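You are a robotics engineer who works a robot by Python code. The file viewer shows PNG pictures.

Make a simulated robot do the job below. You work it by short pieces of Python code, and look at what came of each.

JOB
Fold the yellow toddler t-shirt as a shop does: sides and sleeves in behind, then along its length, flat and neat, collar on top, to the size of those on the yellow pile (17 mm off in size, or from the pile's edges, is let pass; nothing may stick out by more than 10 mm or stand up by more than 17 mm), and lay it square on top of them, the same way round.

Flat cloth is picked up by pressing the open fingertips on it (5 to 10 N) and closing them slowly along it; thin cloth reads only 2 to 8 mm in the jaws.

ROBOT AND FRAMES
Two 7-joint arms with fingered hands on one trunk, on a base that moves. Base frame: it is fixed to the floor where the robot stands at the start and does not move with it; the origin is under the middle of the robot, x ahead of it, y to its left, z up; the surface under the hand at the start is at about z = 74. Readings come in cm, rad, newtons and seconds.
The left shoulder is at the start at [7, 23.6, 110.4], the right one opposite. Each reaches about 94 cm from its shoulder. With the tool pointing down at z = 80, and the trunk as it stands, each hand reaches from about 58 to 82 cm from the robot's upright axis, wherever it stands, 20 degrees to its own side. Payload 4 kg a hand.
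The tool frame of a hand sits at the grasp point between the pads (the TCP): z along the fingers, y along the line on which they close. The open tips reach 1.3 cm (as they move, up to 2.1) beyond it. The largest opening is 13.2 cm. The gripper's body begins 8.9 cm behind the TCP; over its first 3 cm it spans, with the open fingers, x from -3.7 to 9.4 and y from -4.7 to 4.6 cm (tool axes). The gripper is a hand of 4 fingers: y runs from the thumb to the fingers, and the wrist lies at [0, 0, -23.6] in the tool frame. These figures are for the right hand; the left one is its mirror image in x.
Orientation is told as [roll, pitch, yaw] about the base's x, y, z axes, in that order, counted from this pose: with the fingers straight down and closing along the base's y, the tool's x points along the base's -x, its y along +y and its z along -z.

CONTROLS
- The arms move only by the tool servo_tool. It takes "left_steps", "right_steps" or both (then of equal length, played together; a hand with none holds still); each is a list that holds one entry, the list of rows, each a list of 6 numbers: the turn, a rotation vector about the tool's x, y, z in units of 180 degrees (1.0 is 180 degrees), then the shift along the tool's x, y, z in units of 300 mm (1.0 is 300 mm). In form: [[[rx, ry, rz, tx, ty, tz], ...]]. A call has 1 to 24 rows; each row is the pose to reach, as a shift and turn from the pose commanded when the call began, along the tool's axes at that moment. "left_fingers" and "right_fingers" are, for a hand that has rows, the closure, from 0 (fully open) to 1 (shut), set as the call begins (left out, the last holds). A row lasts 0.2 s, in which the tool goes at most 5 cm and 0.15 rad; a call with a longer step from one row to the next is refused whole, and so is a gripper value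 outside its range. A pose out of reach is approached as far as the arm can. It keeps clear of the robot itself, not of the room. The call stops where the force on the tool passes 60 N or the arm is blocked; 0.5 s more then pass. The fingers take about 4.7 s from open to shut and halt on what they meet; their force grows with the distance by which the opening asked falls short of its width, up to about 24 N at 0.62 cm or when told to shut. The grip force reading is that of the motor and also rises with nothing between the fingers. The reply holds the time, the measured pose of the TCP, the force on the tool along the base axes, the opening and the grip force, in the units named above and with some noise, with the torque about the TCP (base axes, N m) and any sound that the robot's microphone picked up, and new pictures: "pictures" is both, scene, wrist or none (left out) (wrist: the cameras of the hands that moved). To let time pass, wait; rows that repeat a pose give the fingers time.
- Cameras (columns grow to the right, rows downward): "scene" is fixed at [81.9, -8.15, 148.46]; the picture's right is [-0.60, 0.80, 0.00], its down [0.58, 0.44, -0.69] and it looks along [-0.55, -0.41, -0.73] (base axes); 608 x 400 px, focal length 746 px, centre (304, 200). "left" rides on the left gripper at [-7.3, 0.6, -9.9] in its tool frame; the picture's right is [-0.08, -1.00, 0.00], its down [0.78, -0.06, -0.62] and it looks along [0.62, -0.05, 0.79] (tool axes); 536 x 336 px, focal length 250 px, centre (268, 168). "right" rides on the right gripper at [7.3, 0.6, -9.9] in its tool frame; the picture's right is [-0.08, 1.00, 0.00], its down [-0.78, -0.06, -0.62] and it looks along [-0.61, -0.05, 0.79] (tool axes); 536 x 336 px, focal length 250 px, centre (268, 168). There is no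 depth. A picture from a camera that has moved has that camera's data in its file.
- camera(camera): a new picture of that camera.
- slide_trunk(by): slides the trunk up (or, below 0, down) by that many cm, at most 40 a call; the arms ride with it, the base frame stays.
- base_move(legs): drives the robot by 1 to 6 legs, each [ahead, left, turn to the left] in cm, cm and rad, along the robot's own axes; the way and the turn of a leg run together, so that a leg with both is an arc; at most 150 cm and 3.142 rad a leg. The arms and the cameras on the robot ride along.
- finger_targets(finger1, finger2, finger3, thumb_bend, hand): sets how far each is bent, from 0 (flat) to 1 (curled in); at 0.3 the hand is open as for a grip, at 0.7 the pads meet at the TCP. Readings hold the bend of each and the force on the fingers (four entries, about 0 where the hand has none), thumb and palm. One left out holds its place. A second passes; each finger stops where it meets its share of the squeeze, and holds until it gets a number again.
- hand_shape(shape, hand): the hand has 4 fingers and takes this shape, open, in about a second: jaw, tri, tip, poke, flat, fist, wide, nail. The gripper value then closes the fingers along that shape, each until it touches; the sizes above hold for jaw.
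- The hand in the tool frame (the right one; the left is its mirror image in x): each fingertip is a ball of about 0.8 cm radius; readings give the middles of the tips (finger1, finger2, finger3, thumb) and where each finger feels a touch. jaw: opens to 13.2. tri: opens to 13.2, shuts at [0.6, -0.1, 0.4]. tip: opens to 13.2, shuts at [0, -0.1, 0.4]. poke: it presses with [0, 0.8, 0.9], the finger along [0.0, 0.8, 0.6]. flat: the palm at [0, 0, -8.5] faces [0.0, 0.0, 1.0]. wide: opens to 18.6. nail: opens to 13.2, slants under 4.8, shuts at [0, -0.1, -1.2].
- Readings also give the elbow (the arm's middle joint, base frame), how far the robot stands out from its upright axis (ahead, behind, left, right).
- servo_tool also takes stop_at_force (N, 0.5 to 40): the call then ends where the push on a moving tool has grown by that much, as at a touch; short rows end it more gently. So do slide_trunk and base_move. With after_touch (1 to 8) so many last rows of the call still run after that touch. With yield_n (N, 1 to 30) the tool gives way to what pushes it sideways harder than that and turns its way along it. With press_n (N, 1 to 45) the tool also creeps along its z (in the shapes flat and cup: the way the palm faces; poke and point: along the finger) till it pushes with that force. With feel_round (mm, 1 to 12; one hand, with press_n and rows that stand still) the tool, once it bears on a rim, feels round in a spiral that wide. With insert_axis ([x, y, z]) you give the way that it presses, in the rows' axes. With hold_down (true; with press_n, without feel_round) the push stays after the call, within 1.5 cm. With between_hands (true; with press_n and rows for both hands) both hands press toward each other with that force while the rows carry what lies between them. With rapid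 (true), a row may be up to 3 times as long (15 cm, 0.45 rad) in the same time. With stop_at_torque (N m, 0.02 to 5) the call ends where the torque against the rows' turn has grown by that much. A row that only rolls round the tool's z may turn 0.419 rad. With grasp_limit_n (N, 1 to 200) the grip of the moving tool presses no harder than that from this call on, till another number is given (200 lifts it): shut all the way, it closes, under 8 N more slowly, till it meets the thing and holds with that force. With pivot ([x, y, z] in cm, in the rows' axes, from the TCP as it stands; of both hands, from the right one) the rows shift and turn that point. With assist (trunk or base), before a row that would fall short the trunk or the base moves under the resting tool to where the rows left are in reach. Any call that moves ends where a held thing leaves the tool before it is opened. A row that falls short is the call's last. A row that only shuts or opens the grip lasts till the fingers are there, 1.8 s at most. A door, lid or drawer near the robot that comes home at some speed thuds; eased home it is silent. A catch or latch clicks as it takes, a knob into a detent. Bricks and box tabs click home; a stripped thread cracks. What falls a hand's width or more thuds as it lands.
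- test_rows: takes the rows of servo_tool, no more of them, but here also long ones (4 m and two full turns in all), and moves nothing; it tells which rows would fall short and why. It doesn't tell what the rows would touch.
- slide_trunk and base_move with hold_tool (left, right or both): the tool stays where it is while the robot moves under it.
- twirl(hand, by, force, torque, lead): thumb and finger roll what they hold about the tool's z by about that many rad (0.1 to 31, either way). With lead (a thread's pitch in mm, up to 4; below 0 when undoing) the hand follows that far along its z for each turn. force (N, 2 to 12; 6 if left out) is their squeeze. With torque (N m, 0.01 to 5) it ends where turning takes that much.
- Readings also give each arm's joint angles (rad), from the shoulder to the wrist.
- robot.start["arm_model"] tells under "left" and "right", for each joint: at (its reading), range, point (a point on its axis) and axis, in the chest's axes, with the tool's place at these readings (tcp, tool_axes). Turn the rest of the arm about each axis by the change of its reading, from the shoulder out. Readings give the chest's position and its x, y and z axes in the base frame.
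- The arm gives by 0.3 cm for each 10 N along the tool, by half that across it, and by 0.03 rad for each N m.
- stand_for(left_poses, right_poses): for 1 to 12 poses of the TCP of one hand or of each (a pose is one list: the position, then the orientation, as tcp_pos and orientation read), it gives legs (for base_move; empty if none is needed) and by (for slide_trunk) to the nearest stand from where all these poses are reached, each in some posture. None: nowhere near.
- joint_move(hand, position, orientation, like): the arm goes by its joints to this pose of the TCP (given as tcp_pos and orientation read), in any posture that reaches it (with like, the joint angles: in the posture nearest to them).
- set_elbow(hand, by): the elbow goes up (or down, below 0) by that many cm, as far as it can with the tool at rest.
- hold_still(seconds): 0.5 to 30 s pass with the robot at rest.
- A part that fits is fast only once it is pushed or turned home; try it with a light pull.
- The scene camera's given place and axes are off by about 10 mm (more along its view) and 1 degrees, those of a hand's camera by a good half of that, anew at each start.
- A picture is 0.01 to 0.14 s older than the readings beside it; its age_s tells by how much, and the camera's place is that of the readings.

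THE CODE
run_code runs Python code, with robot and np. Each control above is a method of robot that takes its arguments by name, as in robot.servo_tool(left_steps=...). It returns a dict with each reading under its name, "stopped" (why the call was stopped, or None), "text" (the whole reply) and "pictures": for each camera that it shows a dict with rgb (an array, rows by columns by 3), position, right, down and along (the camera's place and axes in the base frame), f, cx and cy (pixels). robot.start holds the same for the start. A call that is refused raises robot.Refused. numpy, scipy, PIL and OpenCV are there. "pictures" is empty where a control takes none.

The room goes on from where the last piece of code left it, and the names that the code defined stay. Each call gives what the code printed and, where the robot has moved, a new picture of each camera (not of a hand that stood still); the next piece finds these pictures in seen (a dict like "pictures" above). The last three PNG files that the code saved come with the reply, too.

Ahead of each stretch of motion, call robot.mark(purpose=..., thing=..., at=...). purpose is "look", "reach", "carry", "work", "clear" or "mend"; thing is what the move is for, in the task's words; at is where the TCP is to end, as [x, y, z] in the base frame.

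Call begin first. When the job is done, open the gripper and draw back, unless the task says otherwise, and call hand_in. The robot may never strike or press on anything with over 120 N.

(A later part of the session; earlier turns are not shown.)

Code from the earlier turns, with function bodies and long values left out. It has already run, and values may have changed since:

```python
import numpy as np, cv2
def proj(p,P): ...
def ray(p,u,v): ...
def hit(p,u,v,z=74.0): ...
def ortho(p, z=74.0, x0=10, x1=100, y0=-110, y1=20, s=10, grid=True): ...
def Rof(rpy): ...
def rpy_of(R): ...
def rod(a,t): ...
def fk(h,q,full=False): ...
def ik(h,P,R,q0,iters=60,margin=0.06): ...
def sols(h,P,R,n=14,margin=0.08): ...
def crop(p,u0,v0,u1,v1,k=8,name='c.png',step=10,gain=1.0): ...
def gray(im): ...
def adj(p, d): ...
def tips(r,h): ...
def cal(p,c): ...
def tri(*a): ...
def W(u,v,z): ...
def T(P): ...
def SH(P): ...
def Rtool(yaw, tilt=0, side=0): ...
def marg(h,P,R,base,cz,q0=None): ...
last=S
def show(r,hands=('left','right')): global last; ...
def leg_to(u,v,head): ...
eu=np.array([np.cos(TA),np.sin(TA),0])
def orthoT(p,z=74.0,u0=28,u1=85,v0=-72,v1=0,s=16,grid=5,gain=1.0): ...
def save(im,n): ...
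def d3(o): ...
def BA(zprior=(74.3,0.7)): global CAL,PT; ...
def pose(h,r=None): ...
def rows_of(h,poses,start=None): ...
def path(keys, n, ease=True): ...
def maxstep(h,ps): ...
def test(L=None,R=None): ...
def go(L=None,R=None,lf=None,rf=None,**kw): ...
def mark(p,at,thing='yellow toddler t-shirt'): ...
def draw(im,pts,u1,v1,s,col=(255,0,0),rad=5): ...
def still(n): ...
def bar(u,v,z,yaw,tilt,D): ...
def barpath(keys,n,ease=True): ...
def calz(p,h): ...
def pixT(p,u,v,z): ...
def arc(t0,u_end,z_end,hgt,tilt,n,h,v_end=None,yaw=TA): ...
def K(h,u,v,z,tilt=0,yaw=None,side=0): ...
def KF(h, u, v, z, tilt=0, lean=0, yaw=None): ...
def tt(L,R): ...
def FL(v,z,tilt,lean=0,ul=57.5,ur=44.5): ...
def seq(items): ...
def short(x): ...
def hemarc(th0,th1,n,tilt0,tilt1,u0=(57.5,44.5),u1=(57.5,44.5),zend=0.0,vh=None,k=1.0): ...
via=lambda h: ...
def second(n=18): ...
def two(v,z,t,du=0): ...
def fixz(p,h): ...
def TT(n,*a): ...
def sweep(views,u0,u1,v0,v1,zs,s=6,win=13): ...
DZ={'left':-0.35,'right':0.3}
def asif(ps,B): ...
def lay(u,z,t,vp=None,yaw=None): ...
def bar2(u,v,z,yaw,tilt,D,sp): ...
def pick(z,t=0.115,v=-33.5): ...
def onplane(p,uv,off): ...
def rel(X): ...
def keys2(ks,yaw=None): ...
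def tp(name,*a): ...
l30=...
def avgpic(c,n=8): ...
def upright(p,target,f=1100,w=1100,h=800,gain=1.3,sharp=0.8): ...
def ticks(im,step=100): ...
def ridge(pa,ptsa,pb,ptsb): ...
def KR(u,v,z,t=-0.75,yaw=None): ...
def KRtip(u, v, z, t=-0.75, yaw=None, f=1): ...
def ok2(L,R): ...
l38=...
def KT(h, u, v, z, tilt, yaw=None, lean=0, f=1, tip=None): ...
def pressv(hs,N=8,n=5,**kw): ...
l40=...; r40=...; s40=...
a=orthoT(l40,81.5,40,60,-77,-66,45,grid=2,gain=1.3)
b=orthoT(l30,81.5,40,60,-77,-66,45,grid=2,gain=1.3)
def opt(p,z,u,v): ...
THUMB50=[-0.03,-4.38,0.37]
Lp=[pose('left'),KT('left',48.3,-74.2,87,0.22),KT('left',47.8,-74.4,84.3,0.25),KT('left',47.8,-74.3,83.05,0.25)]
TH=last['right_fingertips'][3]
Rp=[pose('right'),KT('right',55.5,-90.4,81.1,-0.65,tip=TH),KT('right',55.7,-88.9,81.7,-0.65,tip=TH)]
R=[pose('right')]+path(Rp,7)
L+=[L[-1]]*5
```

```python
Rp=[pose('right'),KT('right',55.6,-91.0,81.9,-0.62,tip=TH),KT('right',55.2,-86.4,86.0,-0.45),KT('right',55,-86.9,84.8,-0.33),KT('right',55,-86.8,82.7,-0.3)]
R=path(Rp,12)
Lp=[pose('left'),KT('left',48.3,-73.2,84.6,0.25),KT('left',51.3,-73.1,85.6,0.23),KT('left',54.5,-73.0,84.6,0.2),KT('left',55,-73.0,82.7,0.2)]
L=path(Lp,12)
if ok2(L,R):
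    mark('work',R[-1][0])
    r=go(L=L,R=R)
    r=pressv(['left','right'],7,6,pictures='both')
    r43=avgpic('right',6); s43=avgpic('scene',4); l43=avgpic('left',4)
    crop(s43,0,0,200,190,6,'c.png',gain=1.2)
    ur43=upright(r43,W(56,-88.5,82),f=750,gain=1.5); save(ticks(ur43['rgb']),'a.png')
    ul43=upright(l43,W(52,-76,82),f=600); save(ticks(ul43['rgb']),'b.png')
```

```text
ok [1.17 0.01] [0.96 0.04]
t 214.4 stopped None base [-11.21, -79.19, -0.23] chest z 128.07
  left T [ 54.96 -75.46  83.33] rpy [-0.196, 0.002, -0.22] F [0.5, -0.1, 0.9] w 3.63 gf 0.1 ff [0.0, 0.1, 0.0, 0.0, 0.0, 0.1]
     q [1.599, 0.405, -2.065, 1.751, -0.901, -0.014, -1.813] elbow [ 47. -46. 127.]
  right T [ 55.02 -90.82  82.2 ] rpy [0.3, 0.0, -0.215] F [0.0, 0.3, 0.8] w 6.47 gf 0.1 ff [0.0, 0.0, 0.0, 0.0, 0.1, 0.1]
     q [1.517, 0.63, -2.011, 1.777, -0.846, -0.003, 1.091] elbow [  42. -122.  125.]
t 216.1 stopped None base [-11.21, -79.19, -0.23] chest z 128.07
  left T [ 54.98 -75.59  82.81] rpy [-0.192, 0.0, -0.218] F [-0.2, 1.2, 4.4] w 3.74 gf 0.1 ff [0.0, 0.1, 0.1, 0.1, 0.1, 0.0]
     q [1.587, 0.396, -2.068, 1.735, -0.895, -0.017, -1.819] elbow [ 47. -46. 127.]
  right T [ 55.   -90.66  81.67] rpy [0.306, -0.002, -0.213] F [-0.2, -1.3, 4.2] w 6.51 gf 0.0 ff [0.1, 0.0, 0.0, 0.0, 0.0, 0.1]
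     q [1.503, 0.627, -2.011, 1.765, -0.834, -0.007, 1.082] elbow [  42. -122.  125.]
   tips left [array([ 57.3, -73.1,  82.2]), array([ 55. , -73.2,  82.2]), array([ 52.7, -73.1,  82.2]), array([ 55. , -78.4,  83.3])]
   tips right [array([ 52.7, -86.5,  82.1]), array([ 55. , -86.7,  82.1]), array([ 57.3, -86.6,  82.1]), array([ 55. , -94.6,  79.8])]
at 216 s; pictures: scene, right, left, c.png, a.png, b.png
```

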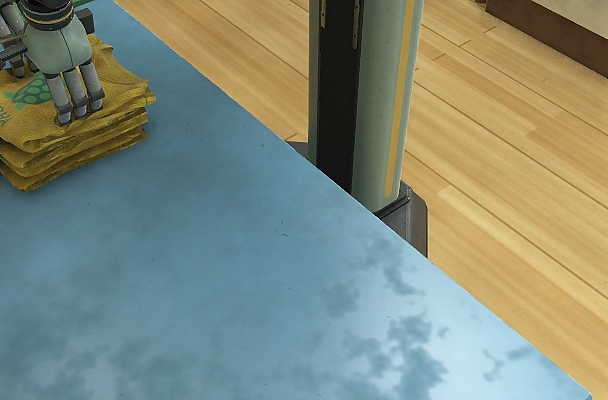

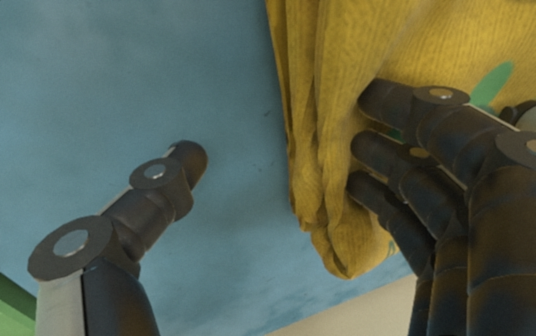

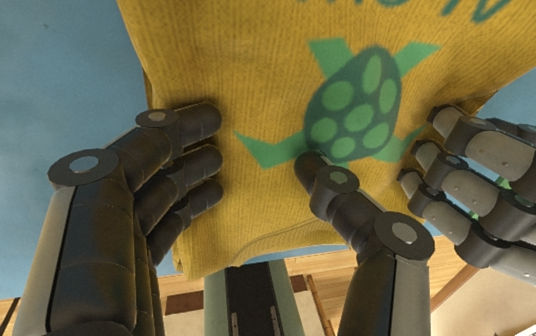

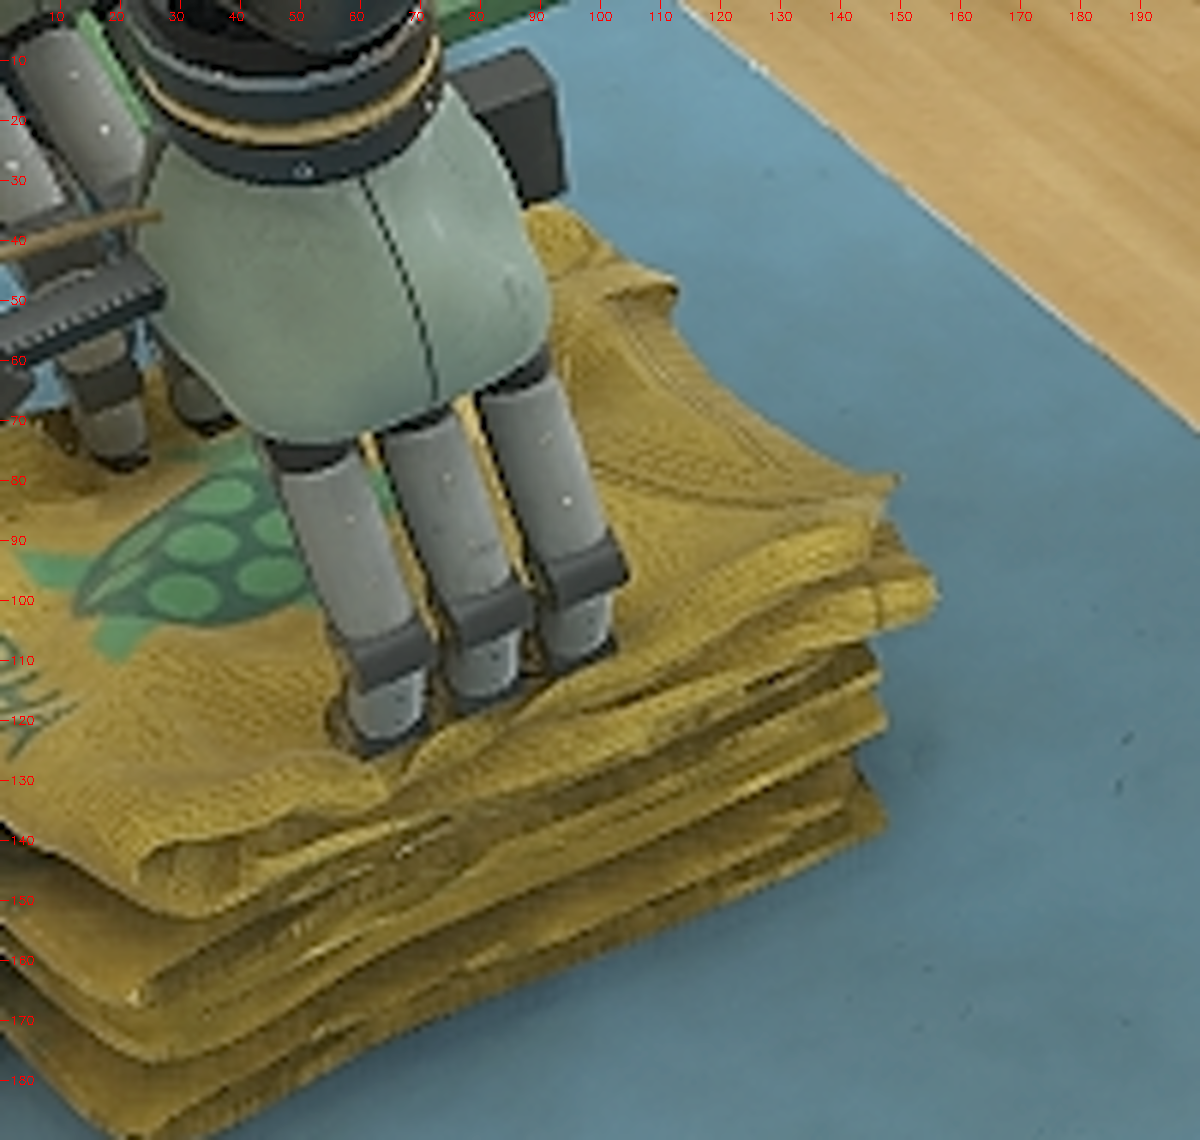

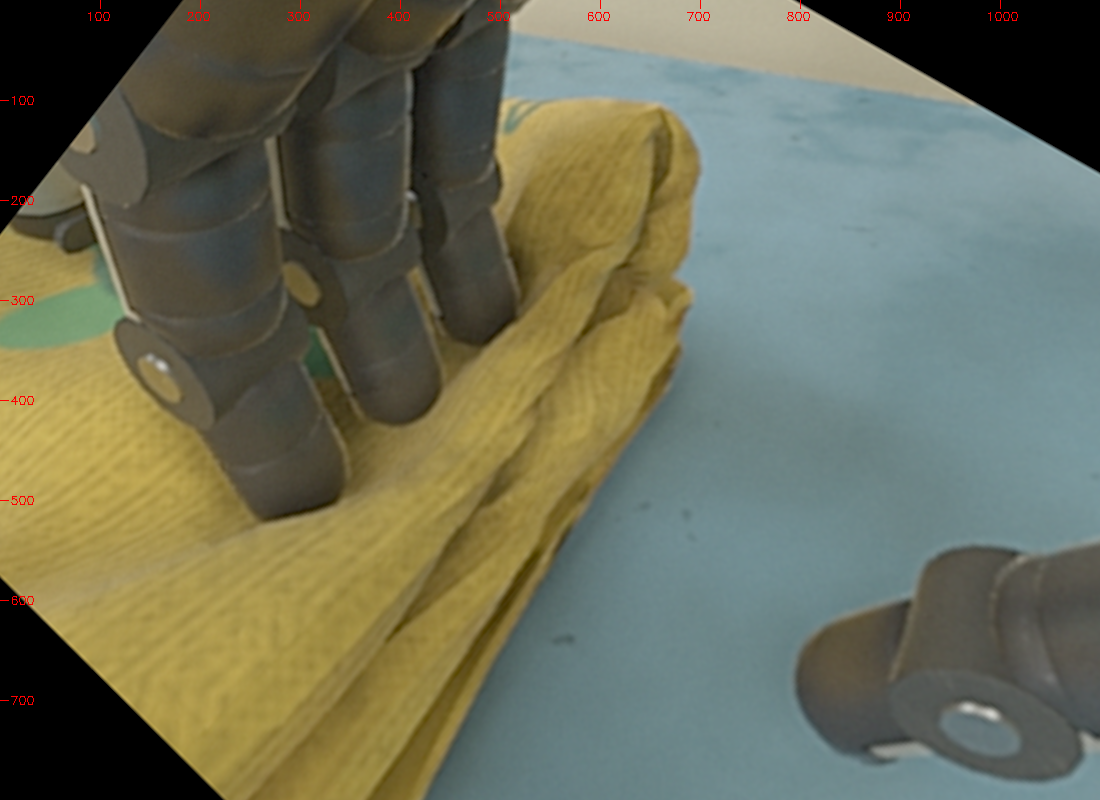

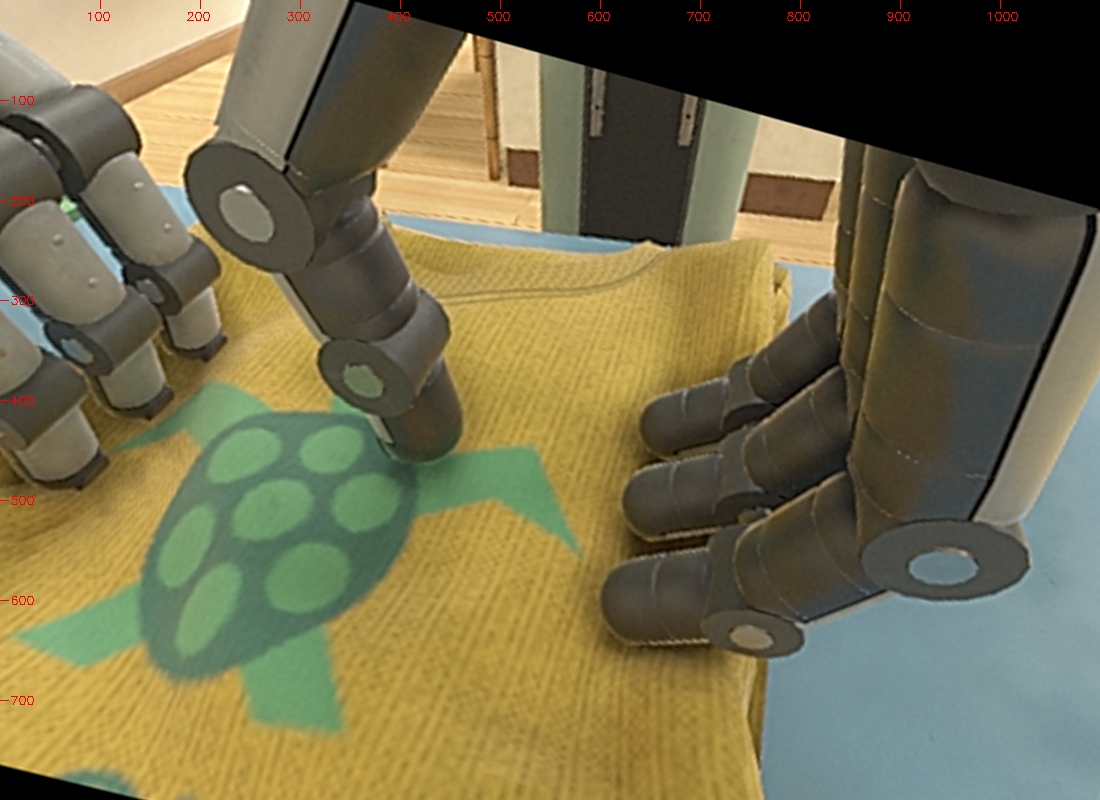

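```python
print(last['time_s'],T(last['left_tcp_pos']),T(last['right_tcp_pos']))
Rp=[pose('right'),KT('right',55.2,-86.7,84.8,-0.3),KT('right',58,-86.6,87.2,-0.3),KT('right',61.2,-86.4,86.6,-0.3),KT('right',62.0,-86.4,84.3,-0.3),KT('right',62.2,-86.4,82.6,-0.3)]
R=path(Rp,13)
Lp=[pose('left'),KT('left',55.2,-73.1,84.3,0.2),KT('left',58,-73.0,86.0,0.2),KT('left',61.2,-72.9,85.6,0.2),KT('left',62.0,-72.8,84.0,0.2),KT('left',62.2,-72.8,82.6,0.2)]
L=path(Lp,13)
if ok2(L,R):
    mark('work',R[-1][0])
    r=go(L=L,R=R)
    r=pressv(['left','right'],8,7,pictures='both')
    r44=avgpic('right',6); s44=avgpic('scene',4); l44=avgpic('left',4)
    crop(s44,0,0,200,190,6,'c.png',gain=1.2)
    ur44=upright(r44,W(62,-87.5,82),f=750,gain=1.5); save(ticks(ur44['rgb']),'a.png')
    ul44=upright(l44,W(60,-77,82),f=600); save(ticks(ul44['rgb']),'b.png')
```

```text
216.1 [ 54.983 -75.59   82.81 ] [ 54.999 -90.663  81.67 ]
ok [1.2 0. ] [1.4 0. ]
t 219.3 stopped None base [-11.21, -79.19, -0.23] chest z 128.48
  left T [ 62.18 -75.21  83.12] rpy [-0.204, 0.001, -0.22] F [0.2, 0.2, 1.4] w 3.59 gf 0.0 ff [0.0, 0.0, 0.0, 0.0, 0.0, 0.0]
     q [1.578, 0.33, -2.068, 1.463, -0.888, 0.138, -1.969] elbow [ 47. -48. 127.]
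  right T [ 62.14 -90.33  81.98] rpy [0.295, 0.009, -0.215] F [0.2, 0.2, 1.5] w 6.55 gf 0.1 ff [0.0, 0.0, 0.0, 0.0, 0.0, 0.1]
     q [1.497, 0.497, -1.99, 1.47, -0.871, 0.15, 0.984] elbow [  44. -118.  125.]
t 221.0 stopped None base [-11.21, -79.19, -0.23] chest z 128.48
  left T [ 62.18 -75.35  82.73] rpy [-0.199, 0.002, -0.22] F [0.6, 1.2, 7.4] w 3.67 gf 0.0 ff [0.0, 0.0, 0.1, 0.0, 0.0, 0.1]
     q [1.569, 0.318, -2.072, 1.445, -0.888, 0.138, -1.972] elbow [ 47. -48. 127.]
  right T [ 62.21 -90.12  81.62] rpy [0.3, 0.002, -0.214] F [-0.2, -1.4, 6.3] w 6.55 gf 0.0 ff [0.1, 0.0, 0.0, 0.0, 0.0, 0.1]
     q [1.487, 0.494, -1.988, 1.461, -0.86, 0.145, 0.979] elbow [  44. -118.  125.]
   tips left [array([ 64.5, -72.9,  82.1]), array([ 62.2, -72.7,  82.1]), array([ 59.9, -72.7,  82.1]), array([ 62.2, -78.2,  83.3])]
   tips right [array([ 59.9, -86. ,  82.1]), array([ 62.2, -86.1,  82.1]), array([ 64.5, -86. ,  82. ]), array([ 62.2, -94. ,  79.8])]
at 221 s; pictures: scene, right, left, c.png, a.png, b.png
```

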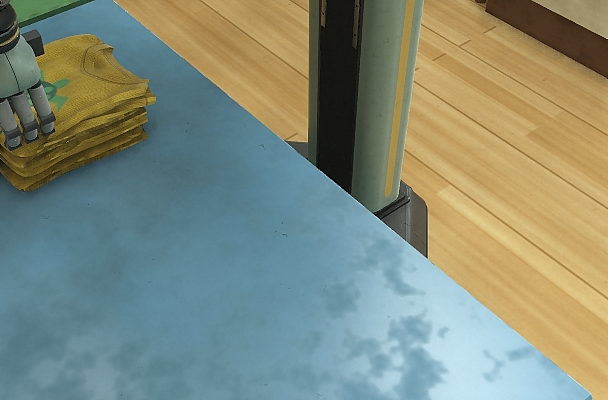

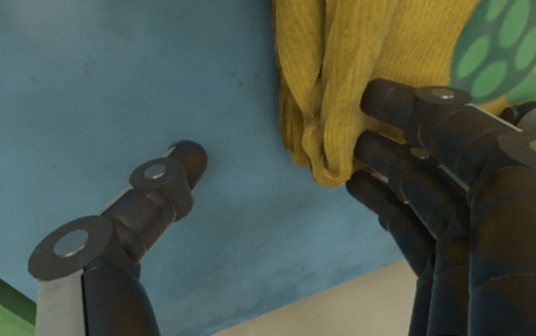

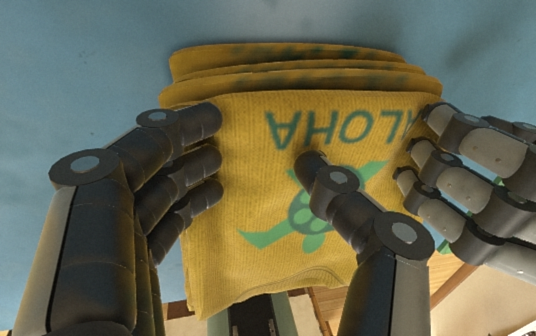

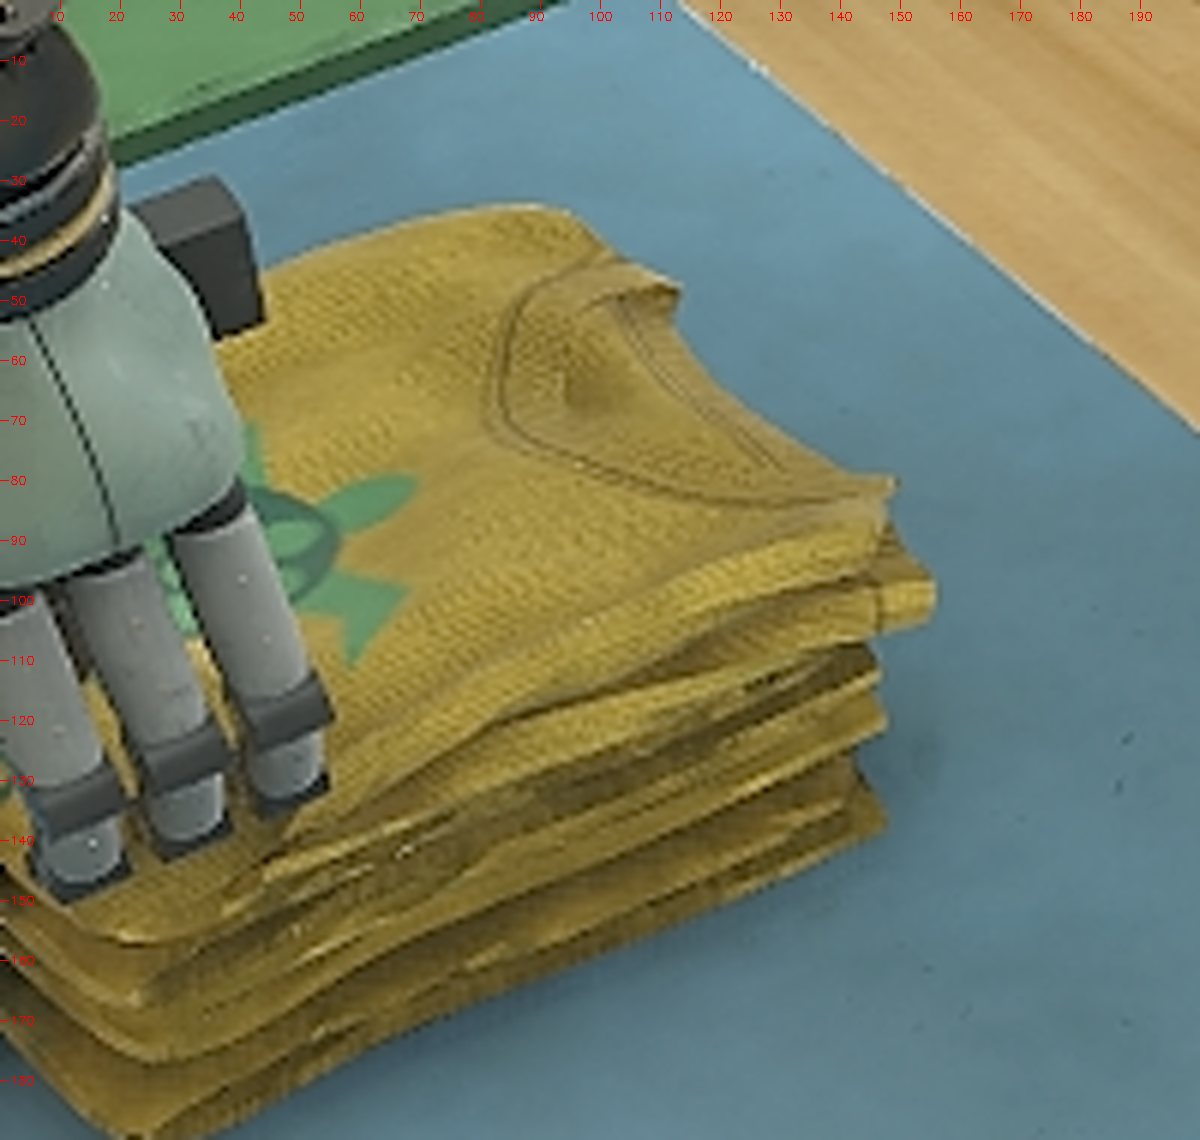

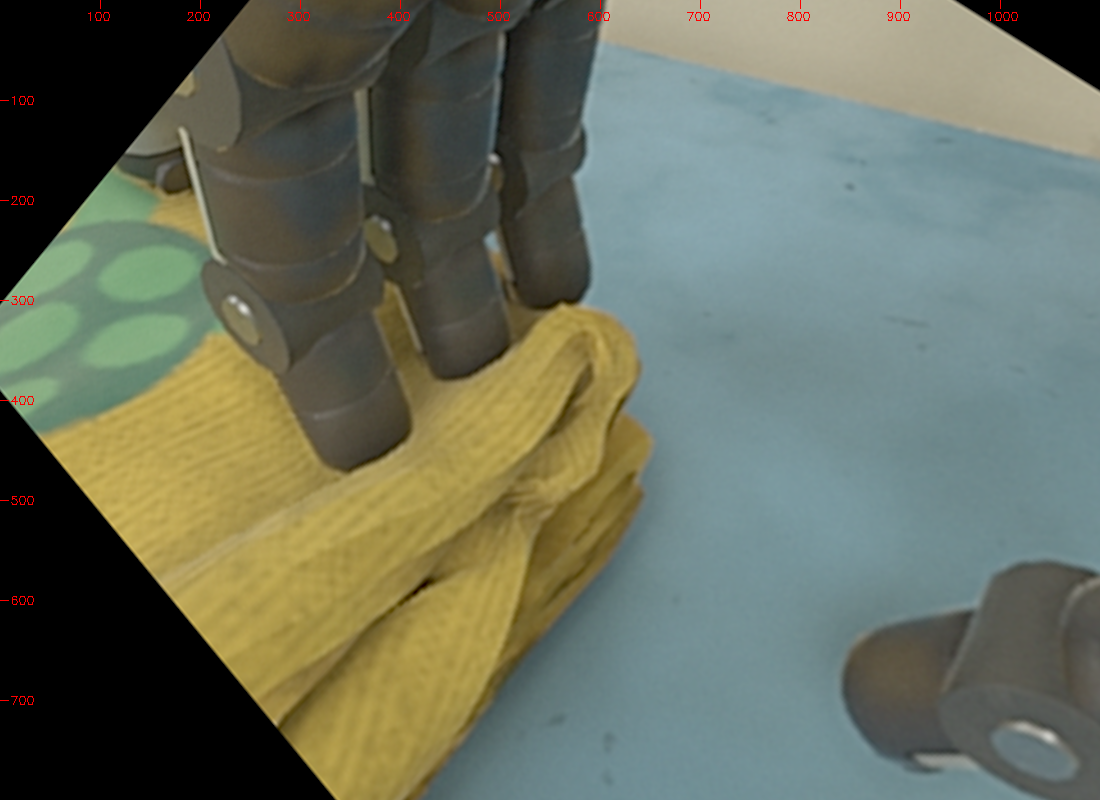

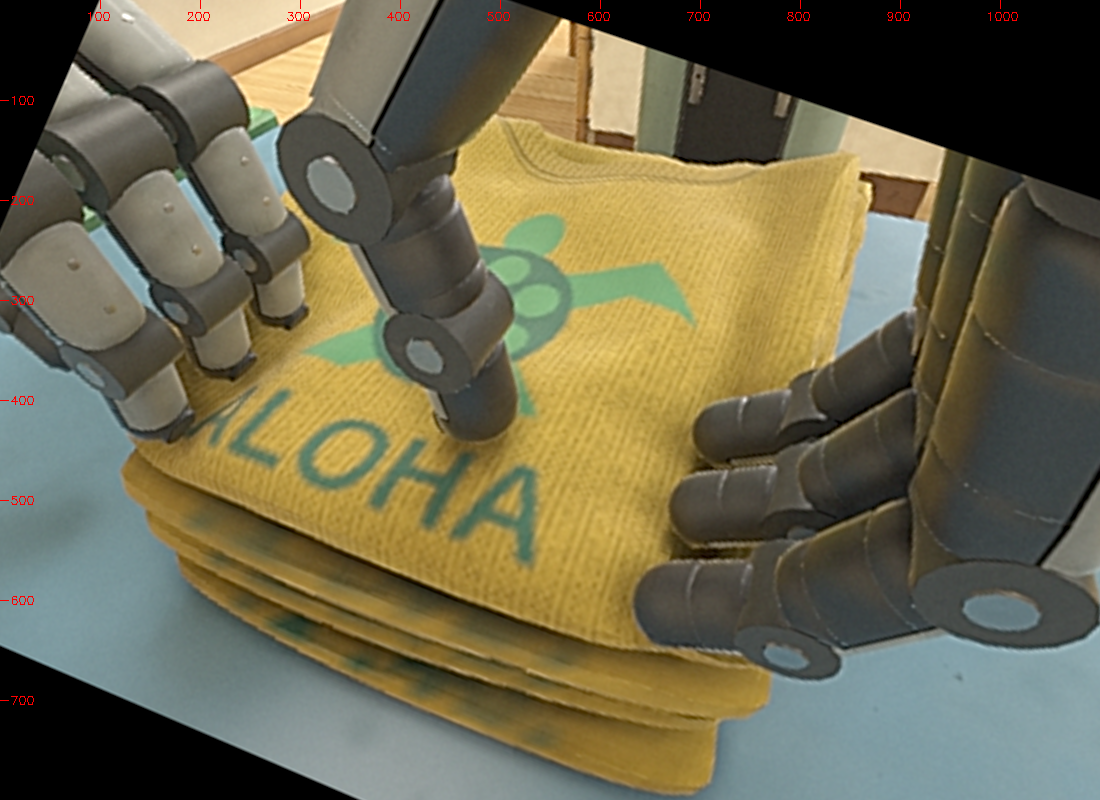

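```python
print(last['time_s'],T(l44['position']),T(r44['position']))
a=orthoT(l44,81.3,56,70,-92,-66,40,grid=2,gain=1.2); b=orthoT(l44,79.2,56,70,-92,-66,40,grid=2,gain=1.2)
save(np.vstack([a,b]),'a.png')
save(np.hstack([orthoT(s44,z,38,62,-95,-65,19,gain=1.2) for z in (80.7,82.5)]),'b.png')
save(orthoT(r44,81.5,52,68,-94,-82,50,grid=2,gain=1.4),'c.png')
```

```text
221.0 [ 69.864 -73.086  93.027] [ 55.352 -92.504  90.343]
at 221 s; pictures: a.png, b.png, c.png
```

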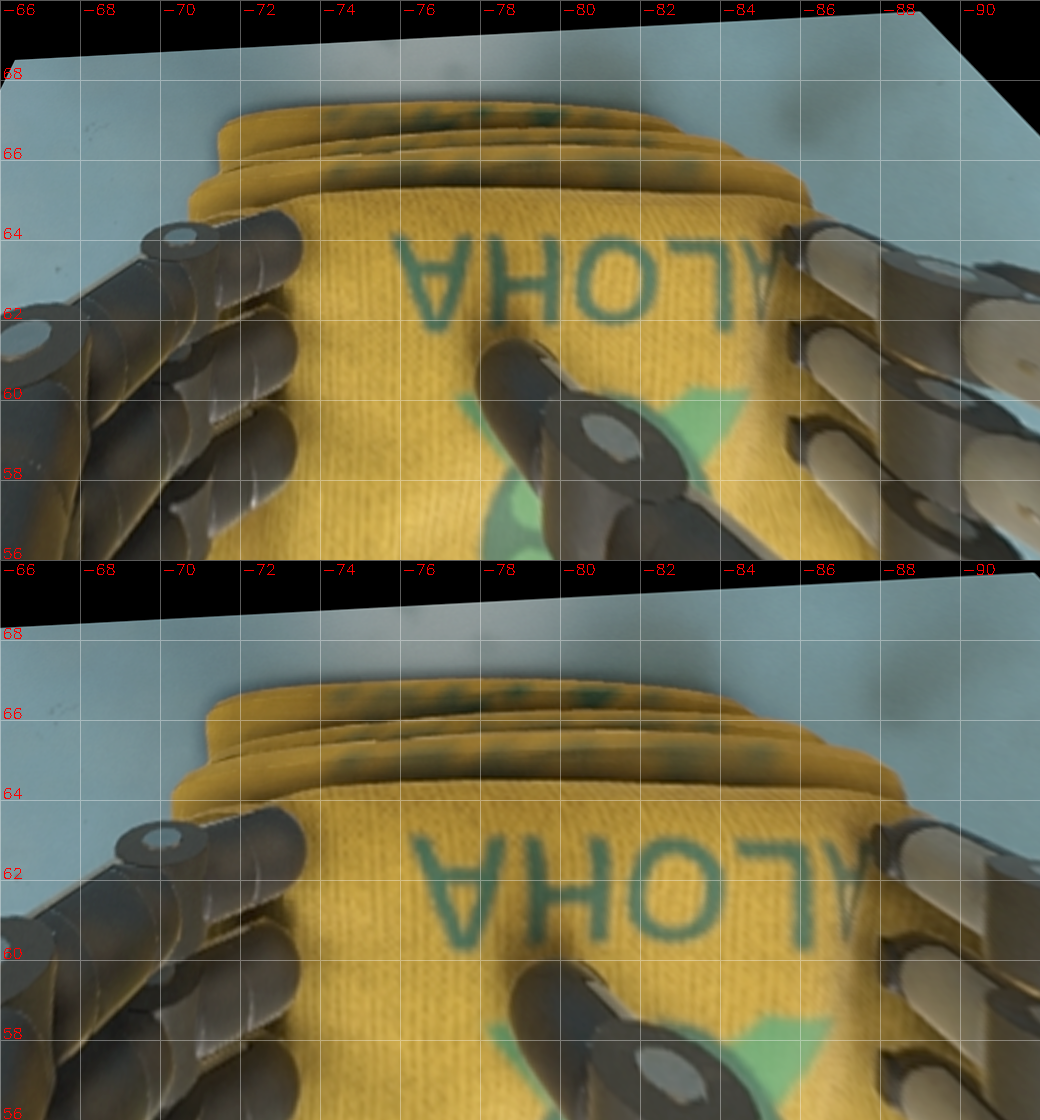

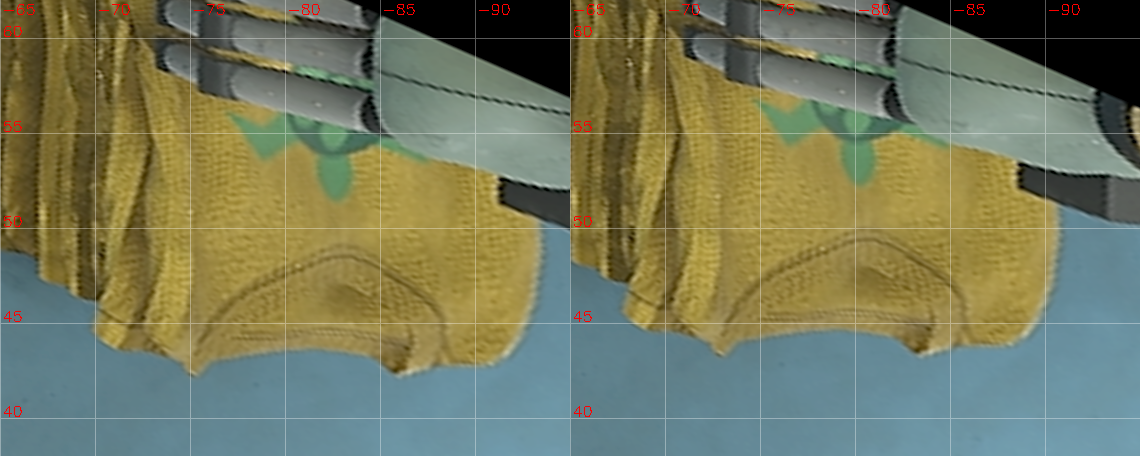

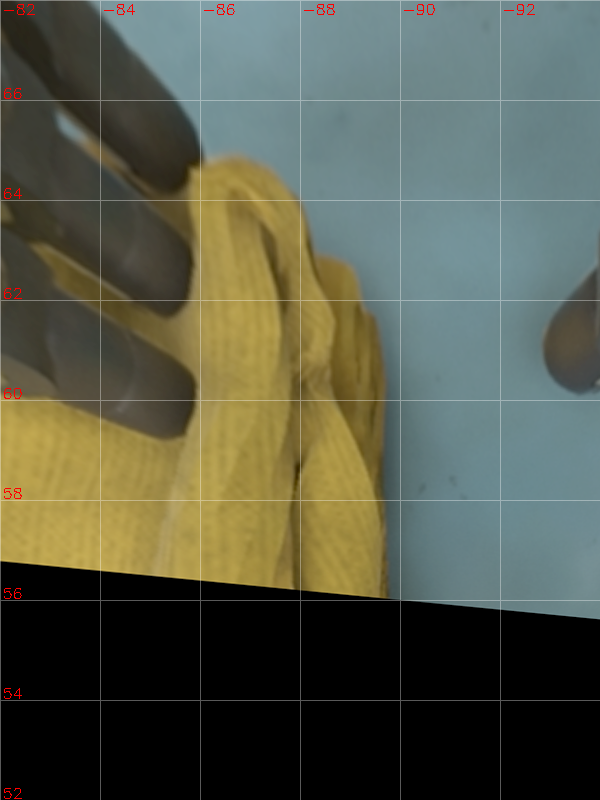

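```python
d=1.15*eu
L=path([pose('left'),(pose('left')[0]+d,pose('left')[1])],6); R=path([pose('right'),(pose('right')[0]+d,pose('right')[1])],6)
if ok2(L,R):
    mark('work',R[-1][0])
    r=go(L=L,R=R,press_n=4,pictures='both')
    for h in ('left','right'): print('   tips',h,[(T(t)-[0,0,DZ[h]]).round(1) for t in tips(r,h)])
    r45=avgpic('right',4); s45=avgpic('scene',4); l45=avgpic('left',4)
    crop(s45,0,0,200,190,6,'c.png',gain=1.2)
    a=orthoT(l45,81.3,56,70,-92,-66,40,grid=2,gain=1.2); b=orthoT(l45,79.2,56,70,-92,-66,40,grid=2,gain=1.2)
    save(np.vstack([a,b]),'a.png')
    save(np.hstack([orthoT(s45,z,38,62,-95,-65,19,gain=1.2) for z in (80.7,82.5)]),'b.png')
```

```text
ok [0.23 0.  ] [0.23 0.  ]
t 222.7 stopped None base [-11.21, -79.19, -0.23] chest z 128.47
  left T [ 63.22 -75.31  82.82] rpy [-0.202, 0.006, -0.218] F [-1.8, 0.0, 3.4] w 3.59 gf 0.0 ff [0.0, 0.0, 0.0, 0.1, 0.0, 0.0]
     q [1.569, 0.304, -2.073, 1.398, -0.89, 0.169, -1.991] elbow [ 48. -49. 127.]
  right T [ 63.16 -90.07  81.62] rpy [0.299, 0.005, -0.211] F [-2.0, 1.0, 4.8] w 6.55 gf 0.1 ff [0.0, 0.0, 0.0, 0.0, 0.0, 0.1]
     q [1.487, 0.469, -1.988, 1.412, -0.867, 0.171, 0.96] elbow [  45. -117.  125.]
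   tips left [array([ 65.6, -72.8,  82.1]), array([ 63.3, -72.9,  82.1]), array([ 60.8, -72.8,  82.1]), array([ 63.3, -78.1,  83.4])]
   tips right [array([ 60.8, -86. ,  82.1]), array([ 63.2, -86.1,  82.1]), array([ 65.4, -86. ,  82. ]), array([ 63.2, -94. ,  79.8])]
at 223 s; pictures: scene, right, left, c.png, a.png, b.png
```

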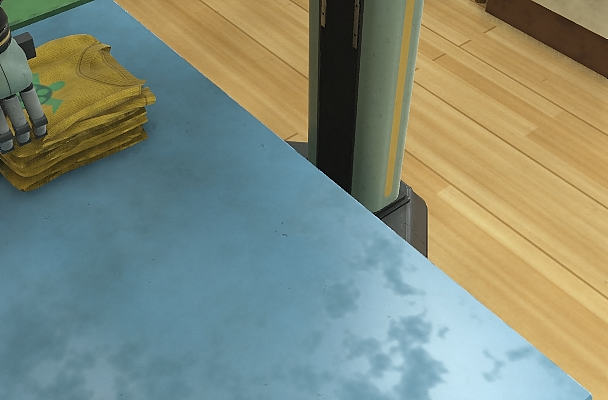

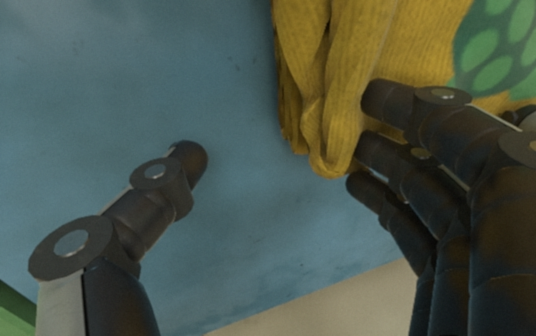

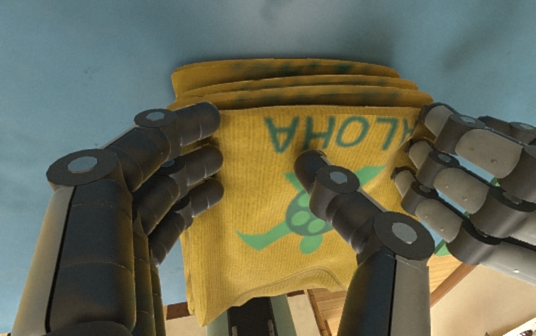

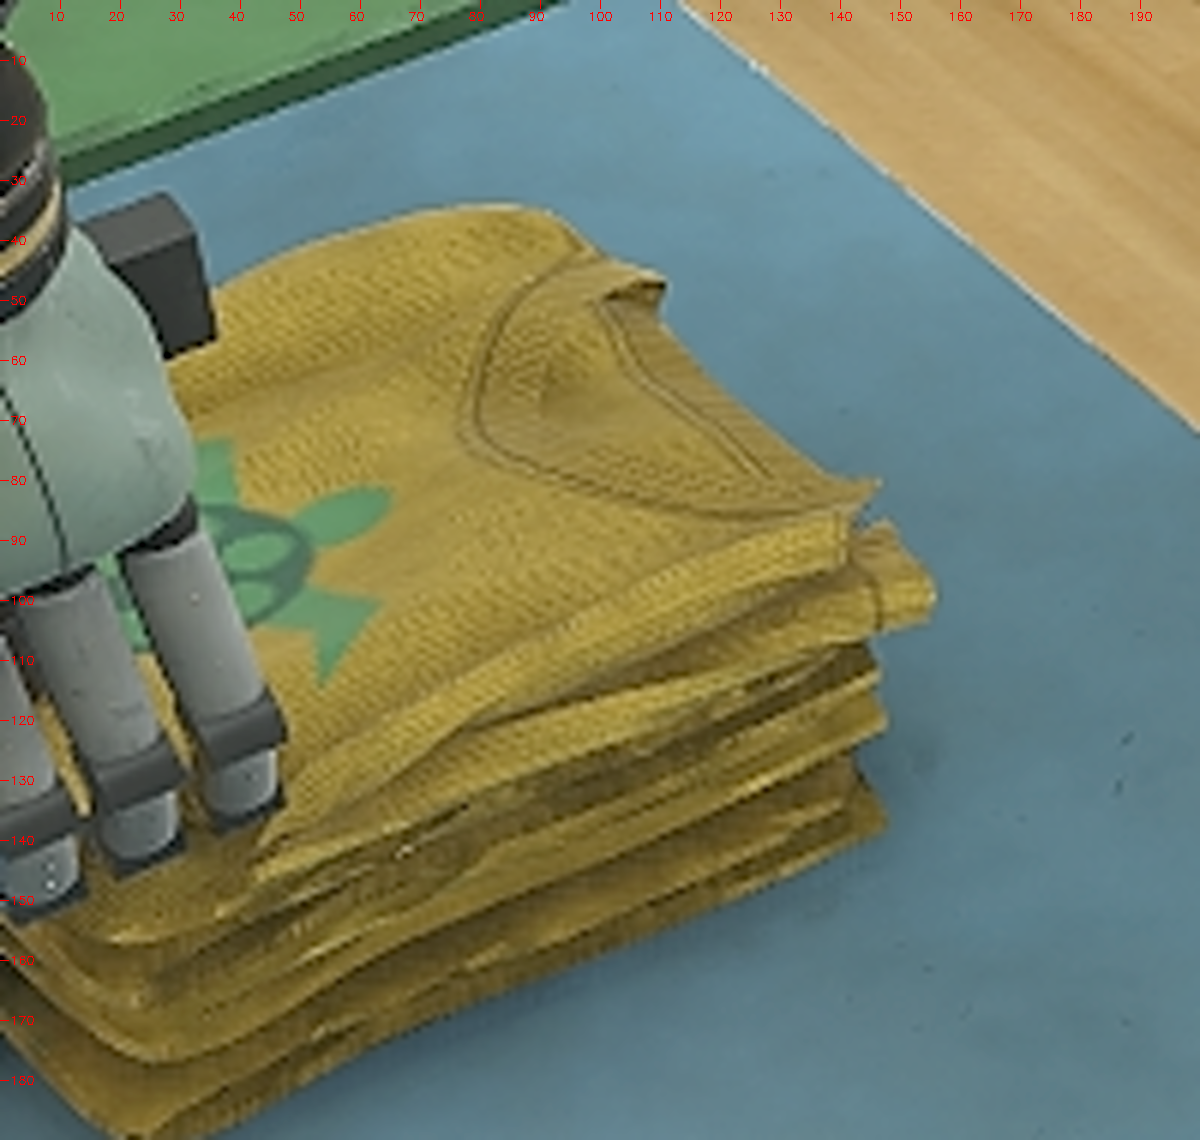

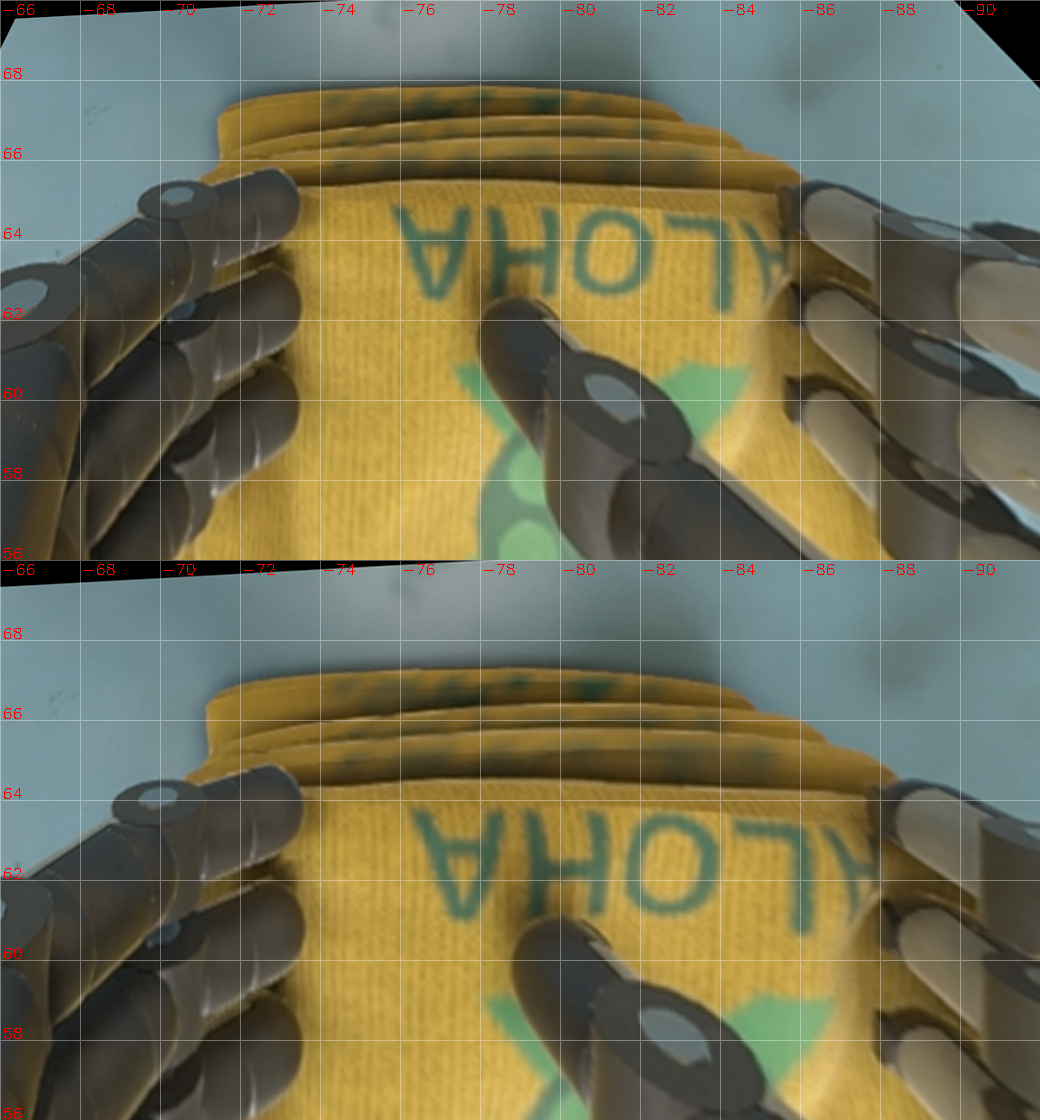

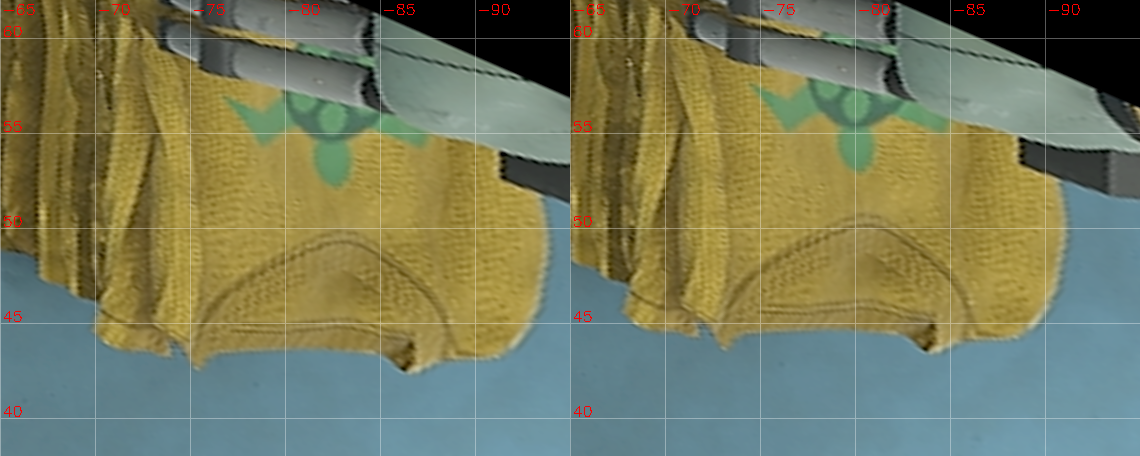

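```python
Lp=[pose('left'),KT('left',63.3,-72.8,85.5,0.2),KF('left',62.5,-71,91,0.35,-0.05),KF('left',62,-67.5,92.5,0.5,-0.1)]
Rp=[pose('right'),KT('right',63.2,-86.2,85.5,-0.3),KF('right',57,-92,90,-0.3,0.05),KF('right',47,-93,92,-0.3,0.15)]
L=path(Lp,13);R=path(Rp,13)
if ok2(L,R):
    mark('look',R[-1][0])
    r=go(L=L,R=R,lf=0.35,rf=0.3,pictures='both')
    r46=avgpic('right',8); s46=avgpic('scene',6); l46=avgpic('left',8)
    crop(s46,0,0,200,190,6,'c.png',gain=1.2)
    ur46=upright(r46,W(54,-82,82),f=950,gain=1.5); save(ticks(ur46['rgb']),'a.png')
    ul46=upright(l46,W(55,-79,82),f=1000); save(ticks(ul46['rgb']),'b.png')
```

```text
ok [1.51 0.04] [2.34 0.02]
t 227.2 stopped None base [-11.21, -79.19, -0.23] chest z 128.3
  left T [ 62.08 -67.54  92.  ] rpy [-0.503, 0.098, -0.215] F [0.3, 0.0, 0.3] w 8.31 gf 0.1 ff [0.0, 0.0, 0.1, 0.0, 0.1, 0.1]
     q [1.665, 0.707, -1.99, 1.583, -0.848, 0.44, -2.136] elbow [ 42. -36. 130.]
  right T [ 47.16 -92.98  92.11] rpy [0.297, -0.148, -0.218] F [0.2, 0.1, 0.2] w 9.01 gf 0.0 ff [0.1, 0.0, 0.0, 0.0, 0.0, 0.0]
     q [1.674, 0.881, -1.944, 2.306, -0.979, -0.227, 1.299] elbow [  37. -129.  130.]
at 227 s; pictures: scene, right, left, c.png, a.png, b.png
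```

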